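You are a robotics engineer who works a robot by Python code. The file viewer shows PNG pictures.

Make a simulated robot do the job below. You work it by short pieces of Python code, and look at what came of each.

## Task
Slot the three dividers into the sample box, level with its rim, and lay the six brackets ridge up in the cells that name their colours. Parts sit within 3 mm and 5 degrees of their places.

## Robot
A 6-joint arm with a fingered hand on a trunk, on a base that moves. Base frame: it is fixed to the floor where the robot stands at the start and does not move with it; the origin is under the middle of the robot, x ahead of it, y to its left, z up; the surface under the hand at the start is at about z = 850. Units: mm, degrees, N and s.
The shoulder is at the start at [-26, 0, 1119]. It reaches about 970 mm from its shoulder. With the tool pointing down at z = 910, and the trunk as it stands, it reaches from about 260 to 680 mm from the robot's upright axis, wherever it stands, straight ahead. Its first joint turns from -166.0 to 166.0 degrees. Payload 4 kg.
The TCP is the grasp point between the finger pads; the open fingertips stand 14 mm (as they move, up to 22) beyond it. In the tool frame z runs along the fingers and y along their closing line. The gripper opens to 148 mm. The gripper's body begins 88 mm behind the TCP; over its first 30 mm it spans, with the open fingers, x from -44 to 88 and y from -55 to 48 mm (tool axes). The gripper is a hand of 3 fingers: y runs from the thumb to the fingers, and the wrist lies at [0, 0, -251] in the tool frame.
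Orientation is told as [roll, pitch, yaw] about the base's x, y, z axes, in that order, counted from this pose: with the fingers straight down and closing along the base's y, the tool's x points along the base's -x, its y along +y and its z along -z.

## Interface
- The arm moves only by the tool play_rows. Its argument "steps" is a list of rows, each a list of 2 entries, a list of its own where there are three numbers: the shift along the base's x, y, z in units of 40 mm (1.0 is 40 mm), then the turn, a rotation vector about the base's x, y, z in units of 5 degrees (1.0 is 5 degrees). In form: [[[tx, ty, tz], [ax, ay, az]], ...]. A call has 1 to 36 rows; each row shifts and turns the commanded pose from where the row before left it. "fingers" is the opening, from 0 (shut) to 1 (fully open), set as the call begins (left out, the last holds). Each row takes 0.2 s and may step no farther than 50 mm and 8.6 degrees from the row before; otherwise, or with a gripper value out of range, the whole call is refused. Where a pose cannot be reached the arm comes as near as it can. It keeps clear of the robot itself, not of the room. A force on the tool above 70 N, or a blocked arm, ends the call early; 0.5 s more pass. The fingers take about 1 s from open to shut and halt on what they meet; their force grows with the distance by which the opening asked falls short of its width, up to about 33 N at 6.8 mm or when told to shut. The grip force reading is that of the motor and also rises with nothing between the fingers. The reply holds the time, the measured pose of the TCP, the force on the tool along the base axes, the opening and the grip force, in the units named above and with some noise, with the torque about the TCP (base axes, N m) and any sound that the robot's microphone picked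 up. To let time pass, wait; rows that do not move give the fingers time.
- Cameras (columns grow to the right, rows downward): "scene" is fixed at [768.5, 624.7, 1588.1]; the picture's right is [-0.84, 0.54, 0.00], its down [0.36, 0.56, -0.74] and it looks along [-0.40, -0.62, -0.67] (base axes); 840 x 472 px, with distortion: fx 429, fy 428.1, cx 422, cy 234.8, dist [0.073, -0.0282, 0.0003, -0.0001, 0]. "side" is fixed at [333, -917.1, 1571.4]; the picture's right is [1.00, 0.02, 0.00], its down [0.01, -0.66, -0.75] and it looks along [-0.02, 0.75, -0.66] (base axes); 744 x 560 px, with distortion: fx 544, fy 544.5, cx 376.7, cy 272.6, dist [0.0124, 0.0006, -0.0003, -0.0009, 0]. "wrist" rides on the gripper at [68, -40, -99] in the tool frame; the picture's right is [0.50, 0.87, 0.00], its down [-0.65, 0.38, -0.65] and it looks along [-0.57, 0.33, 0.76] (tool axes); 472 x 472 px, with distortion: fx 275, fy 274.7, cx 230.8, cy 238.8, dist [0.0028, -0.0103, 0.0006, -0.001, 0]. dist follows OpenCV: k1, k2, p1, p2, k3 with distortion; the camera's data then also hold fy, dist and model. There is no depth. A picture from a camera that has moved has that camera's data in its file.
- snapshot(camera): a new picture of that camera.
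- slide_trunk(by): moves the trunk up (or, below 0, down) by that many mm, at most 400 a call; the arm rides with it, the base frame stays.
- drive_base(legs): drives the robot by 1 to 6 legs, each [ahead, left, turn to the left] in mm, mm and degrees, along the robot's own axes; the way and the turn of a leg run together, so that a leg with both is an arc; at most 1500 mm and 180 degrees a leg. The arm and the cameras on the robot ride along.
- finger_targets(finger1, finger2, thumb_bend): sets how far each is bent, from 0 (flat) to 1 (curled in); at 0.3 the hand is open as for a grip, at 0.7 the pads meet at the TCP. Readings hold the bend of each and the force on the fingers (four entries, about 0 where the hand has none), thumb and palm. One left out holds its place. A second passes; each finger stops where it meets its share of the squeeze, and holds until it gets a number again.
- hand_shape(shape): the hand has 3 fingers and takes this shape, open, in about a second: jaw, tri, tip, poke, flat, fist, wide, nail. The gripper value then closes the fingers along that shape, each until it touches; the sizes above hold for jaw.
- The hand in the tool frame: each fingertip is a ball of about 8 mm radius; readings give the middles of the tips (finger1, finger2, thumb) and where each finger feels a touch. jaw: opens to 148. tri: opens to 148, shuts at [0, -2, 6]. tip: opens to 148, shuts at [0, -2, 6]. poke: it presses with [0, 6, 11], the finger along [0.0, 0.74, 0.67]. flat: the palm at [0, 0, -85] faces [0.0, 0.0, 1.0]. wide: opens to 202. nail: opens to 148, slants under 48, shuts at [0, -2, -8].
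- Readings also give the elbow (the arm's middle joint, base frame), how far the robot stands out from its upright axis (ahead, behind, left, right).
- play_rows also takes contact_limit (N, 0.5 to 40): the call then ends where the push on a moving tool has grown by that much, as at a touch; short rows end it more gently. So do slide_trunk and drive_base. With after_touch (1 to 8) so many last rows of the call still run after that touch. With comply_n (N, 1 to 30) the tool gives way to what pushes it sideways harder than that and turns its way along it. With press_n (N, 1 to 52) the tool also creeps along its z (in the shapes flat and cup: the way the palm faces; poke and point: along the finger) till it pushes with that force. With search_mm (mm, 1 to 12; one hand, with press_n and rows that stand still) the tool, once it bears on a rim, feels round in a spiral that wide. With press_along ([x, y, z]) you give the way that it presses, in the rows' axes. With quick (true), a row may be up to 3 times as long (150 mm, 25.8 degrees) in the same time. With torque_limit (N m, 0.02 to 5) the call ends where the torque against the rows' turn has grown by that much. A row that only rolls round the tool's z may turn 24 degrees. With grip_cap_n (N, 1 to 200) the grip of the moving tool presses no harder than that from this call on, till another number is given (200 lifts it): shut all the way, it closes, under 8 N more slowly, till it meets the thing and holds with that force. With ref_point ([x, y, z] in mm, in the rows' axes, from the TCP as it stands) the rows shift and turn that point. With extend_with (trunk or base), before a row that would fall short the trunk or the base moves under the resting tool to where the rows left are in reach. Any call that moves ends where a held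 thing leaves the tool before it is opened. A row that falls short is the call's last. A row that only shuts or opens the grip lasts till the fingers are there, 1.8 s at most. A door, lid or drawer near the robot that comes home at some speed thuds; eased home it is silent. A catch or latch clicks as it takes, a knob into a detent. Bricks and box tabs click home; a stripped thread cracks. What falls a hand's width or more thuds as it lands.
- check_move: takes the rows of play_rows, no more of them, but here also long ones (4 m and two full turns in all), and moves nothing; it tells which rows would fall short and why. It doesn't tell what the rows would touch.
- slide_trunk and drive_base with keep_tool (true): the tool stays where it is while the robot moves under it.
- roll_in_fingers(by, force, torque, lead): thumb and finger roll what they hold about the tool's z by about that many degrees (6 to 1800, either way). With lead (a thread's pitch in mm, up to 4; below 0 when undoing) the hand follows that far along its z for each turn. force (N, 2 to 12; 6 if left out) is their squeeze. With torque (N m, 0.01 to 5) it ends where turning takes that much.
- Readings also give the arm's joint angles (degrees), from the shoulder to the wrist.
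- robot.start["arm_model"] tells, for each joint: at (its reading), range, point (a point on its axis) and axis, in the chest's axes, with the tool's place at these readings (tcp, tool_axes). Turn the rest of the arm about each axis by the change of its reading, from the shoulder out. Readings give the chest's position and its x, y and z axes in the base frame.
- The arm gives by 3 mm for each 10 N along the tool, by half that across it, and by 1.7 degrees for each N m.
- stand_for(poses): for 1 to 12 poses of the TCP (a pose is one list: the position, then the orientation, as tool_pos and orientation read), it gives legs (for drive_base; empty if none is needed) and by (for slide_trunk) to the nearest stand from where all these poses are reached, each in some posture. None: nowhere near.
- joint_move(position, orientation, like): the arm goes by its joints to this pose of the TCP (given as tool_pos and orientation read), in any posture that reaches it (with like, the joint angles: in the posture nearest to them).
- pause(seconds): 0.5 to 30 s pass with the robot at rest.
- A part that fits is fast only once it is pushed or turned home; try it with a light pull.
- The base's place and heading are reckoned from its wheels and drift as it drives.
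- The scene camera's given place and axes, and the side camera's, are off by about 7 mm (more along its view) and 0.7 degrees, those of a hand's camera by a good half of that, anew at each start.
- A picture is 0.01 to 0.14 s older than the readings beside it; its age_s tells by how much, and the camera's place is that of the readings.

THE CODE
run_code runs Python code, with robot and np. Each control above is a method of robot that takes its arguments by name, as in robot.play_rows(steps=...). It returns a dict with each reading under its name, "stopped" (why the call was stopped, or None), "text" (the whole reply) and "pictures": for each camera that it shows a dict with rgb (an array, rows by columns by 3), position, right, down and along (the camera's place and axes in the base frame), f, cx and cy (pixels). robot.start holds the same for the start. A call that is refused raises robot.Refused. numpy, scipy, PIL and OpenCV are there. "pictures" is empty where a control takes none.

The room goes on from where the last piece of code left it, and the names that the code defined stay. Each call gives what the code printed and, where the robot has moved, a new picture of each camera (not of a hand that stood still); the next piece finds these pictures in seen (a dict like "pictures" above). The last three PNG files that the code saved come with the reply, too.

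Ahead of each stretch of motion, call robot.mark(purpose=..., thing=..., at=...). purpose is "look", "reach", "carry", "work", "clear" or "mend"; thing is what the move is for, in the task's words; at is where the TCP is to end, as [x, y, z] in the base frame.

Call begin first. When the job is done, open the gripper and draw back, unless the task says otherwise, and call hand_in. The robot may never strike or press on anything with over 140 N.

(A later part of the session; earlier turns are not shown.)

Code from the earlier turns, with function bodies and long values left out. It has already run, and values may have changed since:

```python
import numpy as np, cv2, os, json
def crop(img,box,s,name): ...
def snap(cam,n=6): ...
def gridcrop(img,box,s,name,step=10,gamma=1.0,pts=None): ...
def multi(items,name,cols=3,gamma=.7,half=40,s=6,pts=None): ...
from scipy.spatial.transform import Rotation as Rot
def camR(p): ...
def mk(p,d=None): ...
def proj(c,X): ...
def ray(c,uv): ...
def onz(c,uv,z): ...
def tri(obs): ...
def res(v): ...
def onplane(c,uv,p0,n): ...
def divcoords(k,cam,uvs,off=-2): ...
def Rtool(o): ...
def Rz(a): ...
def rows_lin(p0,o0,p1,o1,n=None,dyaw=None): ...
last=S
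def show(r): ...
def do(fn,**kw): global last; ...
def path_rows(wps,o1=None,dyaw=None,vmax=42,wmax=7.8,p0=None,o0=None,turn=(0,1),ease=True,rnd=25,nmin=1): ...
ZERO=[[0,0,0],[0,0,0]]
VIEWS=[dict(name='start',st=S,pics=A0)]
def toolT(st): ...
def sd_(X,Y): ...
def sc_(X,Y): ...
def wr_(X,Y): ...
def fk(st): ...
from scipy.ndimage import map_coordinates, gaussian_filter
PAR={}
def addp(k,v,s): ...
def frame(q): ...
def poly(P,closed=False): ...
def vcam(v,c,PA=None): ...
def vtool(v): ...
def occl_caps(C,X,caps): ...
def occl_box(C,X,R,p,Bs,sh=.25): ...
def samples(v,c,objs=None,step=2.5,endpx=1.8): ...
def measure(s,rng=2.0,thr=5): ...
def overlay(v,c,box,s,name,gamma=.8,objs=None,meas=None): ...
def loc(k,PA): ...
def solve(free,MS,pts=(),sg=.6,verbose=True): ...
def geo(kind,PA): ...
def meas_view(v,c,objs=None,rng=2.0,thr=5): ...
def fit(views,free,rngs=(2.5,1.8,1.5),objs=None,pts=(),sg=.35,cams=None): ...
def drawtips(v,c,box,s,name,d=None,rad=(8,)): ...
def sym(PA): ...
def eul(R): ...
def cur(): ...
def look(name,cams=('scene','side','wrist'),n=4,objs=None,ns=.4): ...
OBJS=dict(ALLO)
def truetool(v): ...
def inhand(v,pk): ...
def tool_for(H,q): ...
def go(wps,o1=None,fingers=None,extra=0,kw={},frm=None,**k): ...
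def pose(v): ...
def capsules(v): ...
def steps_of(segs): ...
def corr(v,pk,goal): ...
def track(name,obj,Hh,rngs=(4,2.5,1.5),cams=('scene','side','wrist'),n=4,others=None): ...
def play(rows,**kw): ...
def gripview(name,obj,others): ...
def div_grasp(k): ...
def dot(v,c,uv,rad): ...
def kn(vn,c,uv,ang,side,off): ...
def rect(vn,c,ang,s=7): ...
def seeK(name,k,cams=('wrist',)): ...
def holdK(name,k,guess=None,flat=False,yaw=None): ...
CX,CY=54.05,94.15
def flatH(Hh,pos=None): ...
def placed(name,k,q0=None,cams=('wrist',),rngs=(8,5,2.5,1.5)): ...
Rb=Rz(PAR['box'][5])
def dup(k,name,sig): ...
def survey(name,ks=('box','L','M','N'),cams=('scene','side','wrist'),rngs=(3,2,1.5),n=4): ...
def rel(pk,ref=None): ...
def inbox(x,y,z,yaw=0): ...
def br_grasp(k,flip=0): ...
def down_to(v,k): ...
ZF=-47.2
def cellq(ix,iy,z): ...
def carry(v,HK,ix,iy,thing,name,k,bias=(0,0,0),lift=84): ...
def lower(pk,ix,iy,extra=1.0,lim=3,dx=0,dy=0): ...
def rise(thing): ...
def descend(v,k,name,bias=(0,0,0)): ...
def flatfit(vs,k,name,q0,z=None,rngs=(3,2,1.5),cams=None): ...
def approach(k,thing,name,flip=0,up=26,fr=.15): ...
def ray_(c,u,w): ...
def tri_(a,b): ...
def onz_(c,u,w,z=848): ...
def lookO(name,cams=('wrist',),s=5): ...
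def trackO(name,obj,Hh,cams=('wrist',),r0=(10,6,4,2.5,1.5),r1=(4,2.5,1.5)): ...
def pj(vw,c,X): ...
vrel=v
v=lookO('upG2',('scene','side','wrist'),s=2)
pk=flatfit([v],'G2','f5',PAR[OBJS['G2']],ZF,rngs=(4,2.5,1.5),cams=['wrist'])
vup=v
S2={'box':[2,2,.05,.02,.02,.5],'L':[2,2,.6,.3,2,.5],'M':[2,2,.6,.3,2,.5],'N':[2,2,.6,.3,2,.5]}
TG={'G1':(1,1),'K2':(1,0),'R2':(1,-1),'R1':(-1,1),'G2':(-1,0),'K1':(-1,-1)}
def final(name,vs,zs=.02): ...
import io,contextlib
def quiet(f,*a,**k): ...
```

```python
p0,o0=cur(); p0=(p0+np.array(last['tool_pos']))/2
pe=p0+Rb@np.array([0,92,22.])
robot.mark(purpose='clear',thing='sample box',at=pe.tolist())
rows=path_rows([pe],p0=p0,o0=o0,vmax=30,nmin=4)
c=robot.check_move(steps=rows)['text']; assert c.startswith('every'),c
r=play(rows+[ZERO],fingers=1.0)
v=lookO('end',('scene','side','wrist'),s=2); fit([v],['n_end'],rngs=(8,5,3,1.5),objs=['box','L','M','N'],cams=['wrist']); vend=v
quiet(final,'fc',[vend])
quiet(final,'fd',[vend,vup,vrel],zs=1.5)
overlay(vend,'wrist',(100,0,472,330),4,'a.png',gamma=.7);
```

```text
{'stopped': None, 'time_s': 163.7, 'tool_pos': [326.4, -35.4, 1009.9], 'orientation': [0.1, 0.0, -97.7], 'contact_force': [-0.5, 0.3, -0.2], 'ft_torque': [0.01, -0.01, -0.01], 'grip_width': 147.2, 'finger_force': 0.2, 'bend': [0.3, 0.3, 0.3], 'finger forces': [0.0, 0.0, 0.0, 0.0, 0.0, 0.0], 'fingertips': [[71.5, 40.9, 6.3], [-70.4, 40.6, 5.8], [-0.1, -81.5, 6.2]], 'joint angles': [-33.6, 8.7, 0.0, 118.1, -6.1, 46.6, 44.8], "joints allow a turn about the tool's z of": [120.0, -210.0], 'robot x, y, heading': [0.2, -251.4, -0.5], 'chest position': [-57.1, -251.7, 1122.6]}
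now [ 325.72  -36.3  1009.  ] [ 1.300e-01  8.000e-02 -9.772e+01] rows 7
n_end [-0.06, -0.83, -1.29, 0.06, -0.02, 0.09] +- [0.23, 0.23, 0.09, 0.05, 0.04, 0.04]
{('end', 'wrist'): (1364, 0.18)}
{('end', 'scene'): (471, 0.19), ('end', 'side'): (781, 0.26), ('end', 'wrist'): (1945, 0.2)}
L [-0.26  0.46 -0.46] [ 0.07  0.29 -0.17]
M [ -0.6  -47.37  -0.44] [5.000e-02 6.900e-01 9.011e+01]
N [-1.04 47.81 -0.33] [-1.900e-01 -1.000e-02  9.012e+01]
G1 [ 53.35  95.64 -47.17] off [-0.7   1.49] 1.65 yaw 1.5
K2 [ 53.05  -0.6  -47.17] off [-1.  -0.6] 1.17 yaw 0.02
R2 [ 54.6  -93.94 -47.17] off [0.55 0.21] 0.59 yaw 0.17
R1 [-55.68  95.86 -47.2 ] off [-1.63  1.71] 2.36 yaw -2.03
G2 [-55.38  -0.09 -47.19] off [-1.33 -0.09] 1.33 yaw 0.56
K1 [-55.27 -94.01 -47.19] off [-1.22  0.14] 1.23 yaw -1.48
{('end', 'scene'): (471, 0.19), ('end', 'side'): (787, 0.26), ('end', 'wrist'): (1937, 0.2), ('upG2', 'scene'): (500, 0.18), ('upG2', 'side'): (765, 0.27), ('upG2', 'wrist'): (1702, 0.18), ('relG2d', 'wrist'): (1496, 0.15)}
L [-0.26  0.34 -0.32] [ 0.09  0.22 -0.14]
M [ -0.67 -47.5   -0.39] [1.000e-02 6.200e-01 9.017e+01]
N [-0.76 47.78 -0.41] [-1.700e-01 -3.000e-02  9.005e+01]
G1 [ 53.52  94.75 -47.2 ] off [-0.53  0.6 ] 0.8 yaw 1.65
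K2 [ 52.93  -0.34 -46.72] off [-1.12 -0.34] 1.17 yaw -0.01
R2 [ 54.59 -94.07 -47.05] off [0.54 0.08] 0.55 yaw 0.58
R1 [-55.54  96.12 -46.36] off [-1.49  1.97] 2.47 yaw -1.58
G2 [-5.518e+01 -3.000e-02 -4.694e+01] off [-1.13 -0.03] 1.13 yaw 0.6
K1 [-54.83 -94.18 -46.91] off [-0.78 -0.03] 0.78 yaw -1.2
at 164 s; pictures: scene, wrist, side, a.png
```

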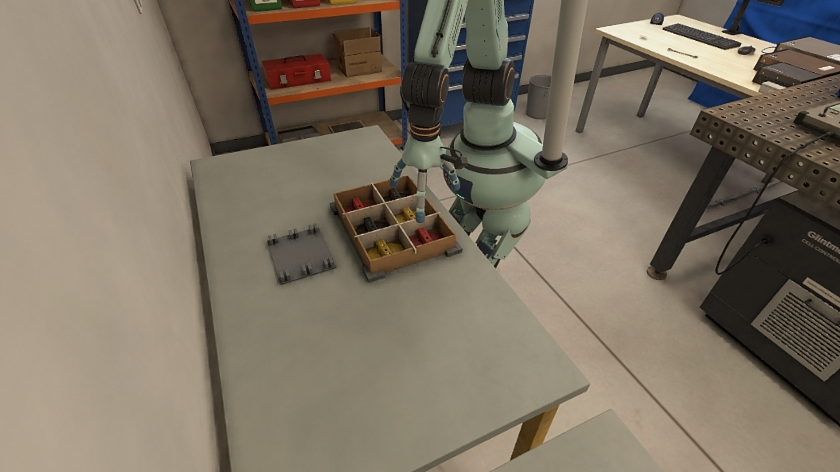

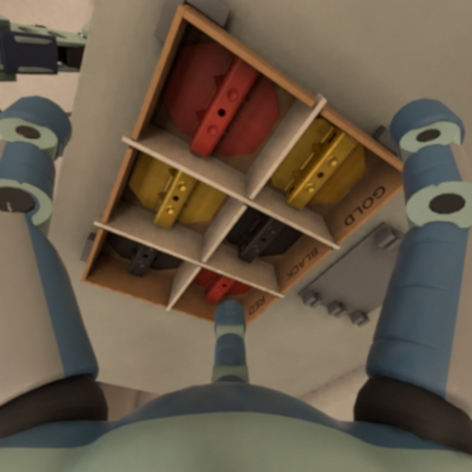

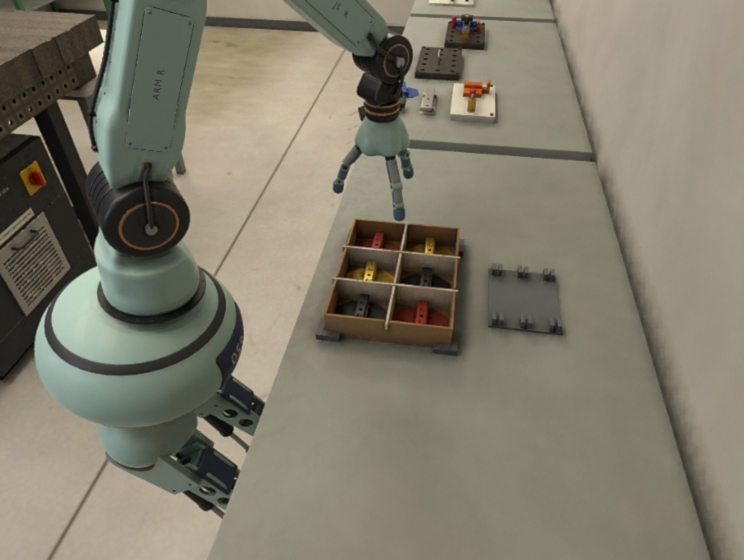

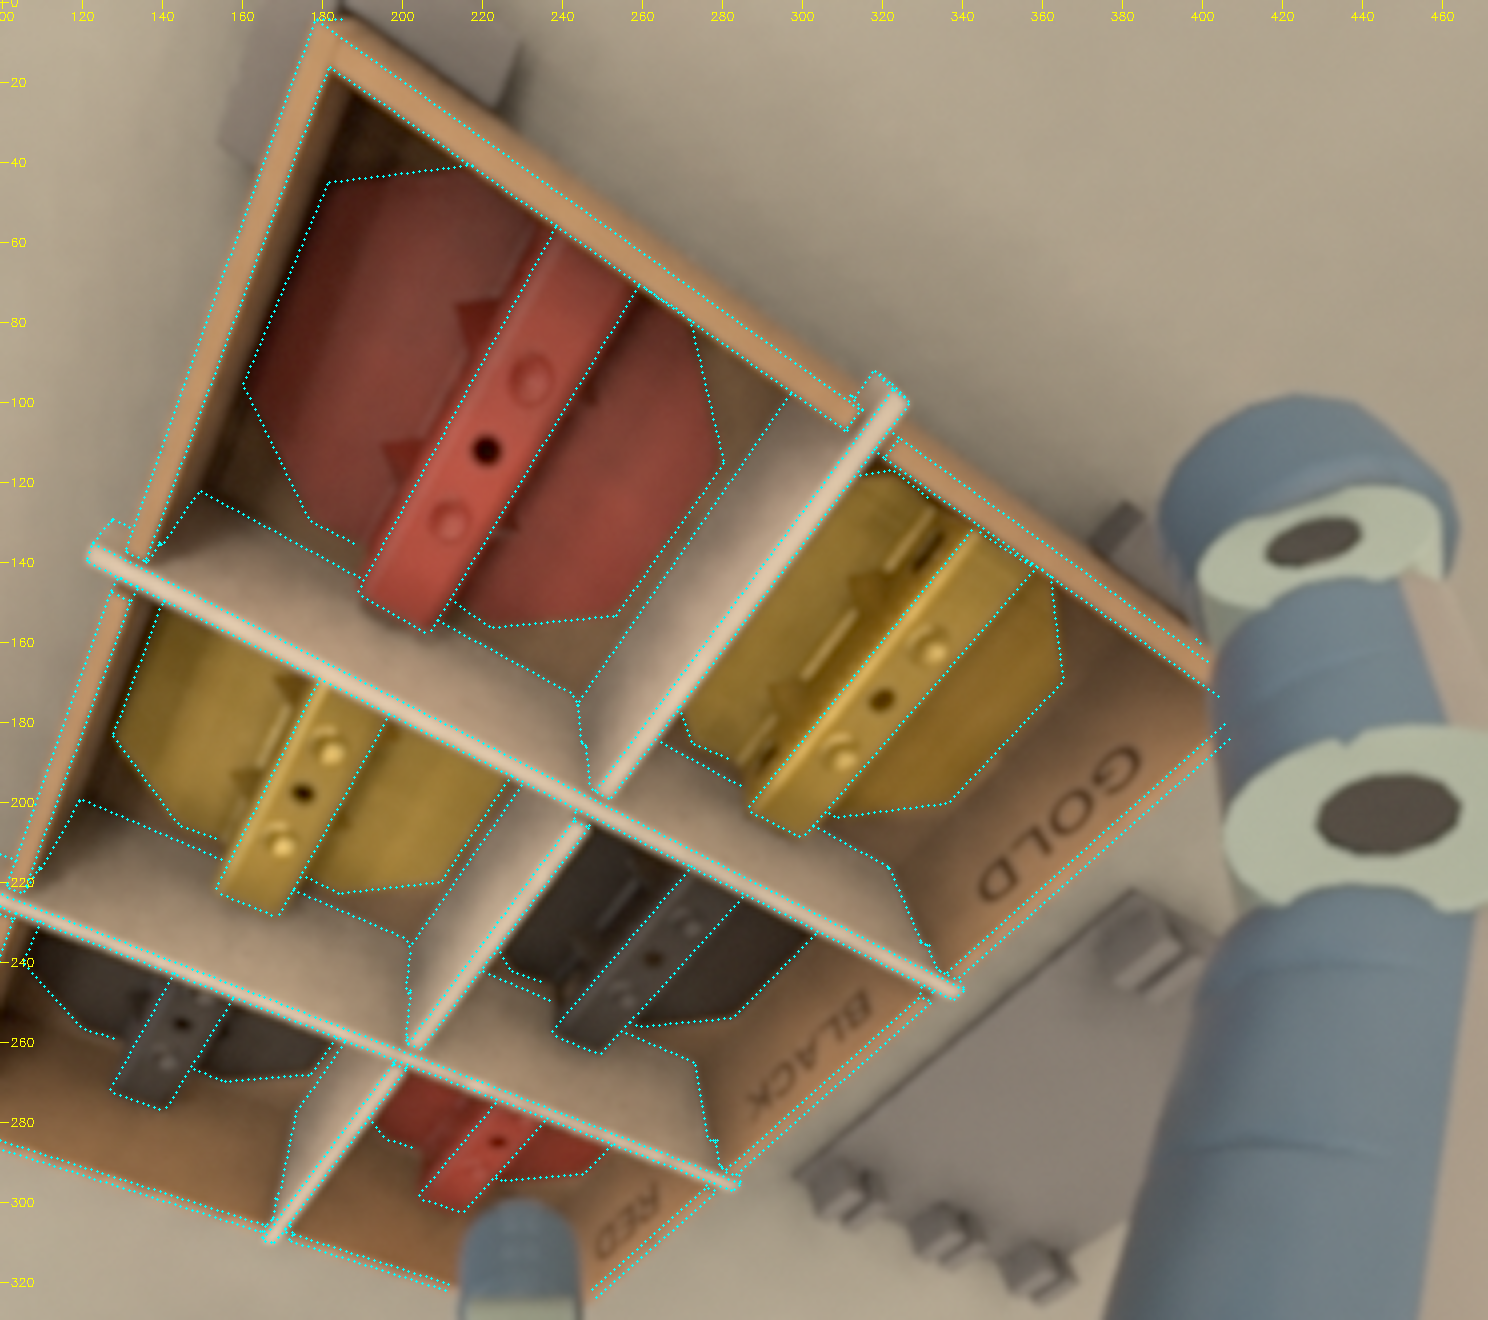

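```python
VW={x['name']:x for x in VIEWS}
rh=PAR['kd'][5]
def hole(vw,c,pk,rad=4.6):
    cam=vcam(vw,c); q=PAR[pk]; Rq=Rot.from_euler('xyz',q[3:],degrees=True).as_matrix(); X=q[:3]+Rq@[0,0,rh]
    g=np.arange(-7,7.01,.2); A,B=np.meshgrid(g,g); ctr=np.zeros(2); im=vw['pics'][c]['rgb'].astype(float)
    lum=(im[...,0]/255)**2.2+(im[...,1]/255)**2.2*.5
    P=X+np.c_[A.ravel(),B.ravel(),0*A.ravel()]@Rq.T; uv=np.array(proj(cam,P)); uv=uv[0] if uv.ndim==3 else uv
    I=map_coordinates(lum,[uv[:,1],uv[:,0]],order=1).reshape(A.shape)
    for it in range(6):
        rr=np.hypot(A-ctr[0],B-ctr[1]); ring=(rr>rad)&(rr<rad+1.2)
        co=np.linalg.lstsq(np.c_[A[ring]*0+1,A[ring],B[ring]],I[ring],rcond=None)[0]; bg=co[0]+co[1]*A+co[2]*B
        w=np.clip(1-I/bg-.15,0,None)*(rr<rad); ctr=np.array([(w*A).sum(),(w*B).sum()])/w.sum()
    return ctr, X+Rq@[ctr[0],ctr[1],0]
print('calibration on the table (hole minus fitted centre, bracket axes)')
for n,k in (('atR1','R1'),('atR1b','R1'),('apR2','R2'),('atR2','R2'),('apG2','G2'),('atG2b','G2'),('apK1','K1')):
    x=VW[n]; print(n,hole(x,'wrist',x['objs'][k])[0].round(2))
print('in the box')
qb=PAR[OBJS['box']]
for k in TG:
  for n,c in (('end','wrist'),('upG2','wrist'),('end','scene'),('end','side')):
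    try:
        ctr,X=hole(VW[n],c,OBJS[k],rad=4.6 if c=='wrist' else 5.2); t=Rz(qb[5]).T@(X-qb[:3]); print(k,n,c,ctr.round(2),'off',(t[:2]-[TG[k][0]*CX,TG[k][1]*94.19]).round(2))
    except Exception as e: print(k,n,c,'x',e)
for n in ('upR1','relR1'):
    x=VW[n]; qb0=PAR[x['objs']['box']]; ctr,X=hole(x,'wrist','R1_f4'); t=Rz(qb0[5]).T@(X-qb0[:3]); print('R1',n,ctr.round(2),(t[:2]-[-CX,94.19]).round(2))
```

```text
calibration on the table (hole minus fitted centre, bracket axes)
atR1 [ 0.11 -0.16]
atR1b [ 0.18 -0.17]
apR2 [ 0.03 -0.22]
atR2 [ 0.02 -0.21]
apG2 [-0.32 -0.01]
atG2b [-0.31 -0.01]
apK1 [ 0.08 -0.15]
in the box
G1 end wrist [ 0.51 -0.13] off [-0.05  0.44]
G1 upG2 wrist [0.49 0.2 ] off [-0.07  0.77]
G1 end scene [ 0.34 -0.48] off [-0.2   0.09]
G1 end side [-0.16  0.98] off [-0.75  1.53]
K2 end wrist [ 0.62 -0.27] off [-0.51 -0.61]
K2 upG2 wrist [0.45 0.82] off [-0.68  0.48]
K2 end scene [ 0.28 -0.25] off [-0.85 -0.59]
K2 end side [0.26 0.14] off [-0.87 -0.21]
R2 end wrist [ 0.59 -0.36] off [ 1.11 -0.23]
R2 upG2 wrist [ 0.76 -0.23] off [ 1.28 -0.1 ]
R2 end scene [ 0.15 -0.32] off [ 0.67 -0.19]
R2 end side [0.37 0.56] off [0.88 0.69]
R1 end wrist [-0.13  0.09] off [-1.63  2.02]
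code118:12: RuntimeWarning: invalid value encountered in divide
  w=np.clip(1-I/bg-.15,0,None)*(rr<rad); ctr=np.array([(w*A).sum(),(w*B).sum()])/w.sum()
R1 upG2 wrist [nan nan] off [nan nan]
R1 end scene [0.4  0.67] off [-1.08  2.59]
R1 end side [-0.09 -0.84] off [-1.62  1.1 ]
G2 end wrist [-0.47  0.06] off [-1.6   0.02]
G2 upG2 wrist [-0.35  0.1 ] off [-1.49  0.07]
G2 end scene [-0.13 -0.39] off [-1.26 -0.42]
G2 end side [-0.57  0.98] off [-1.71  0.95]
K1 end wrist [ 0.01 -0.42] off [-0.79 -0.41]
K1 upG2 wrist [ 0.2  -0.51] off [-0.61 -0.5 ]
K1 end scene [0.6  0.93] off [-0.17  0.93]
K1 end side [-0.02  0.45] off [-0.81  0.46]
R1 upR1 [-0.12  0.31] [-1.56  1.71]
R1 relR1 [-0.1   0.06] [-1.55  1.46]
at 164 s; pictures: none, as the robot has not moved
```

Request:
hand_in()

```text
Handed in.
```

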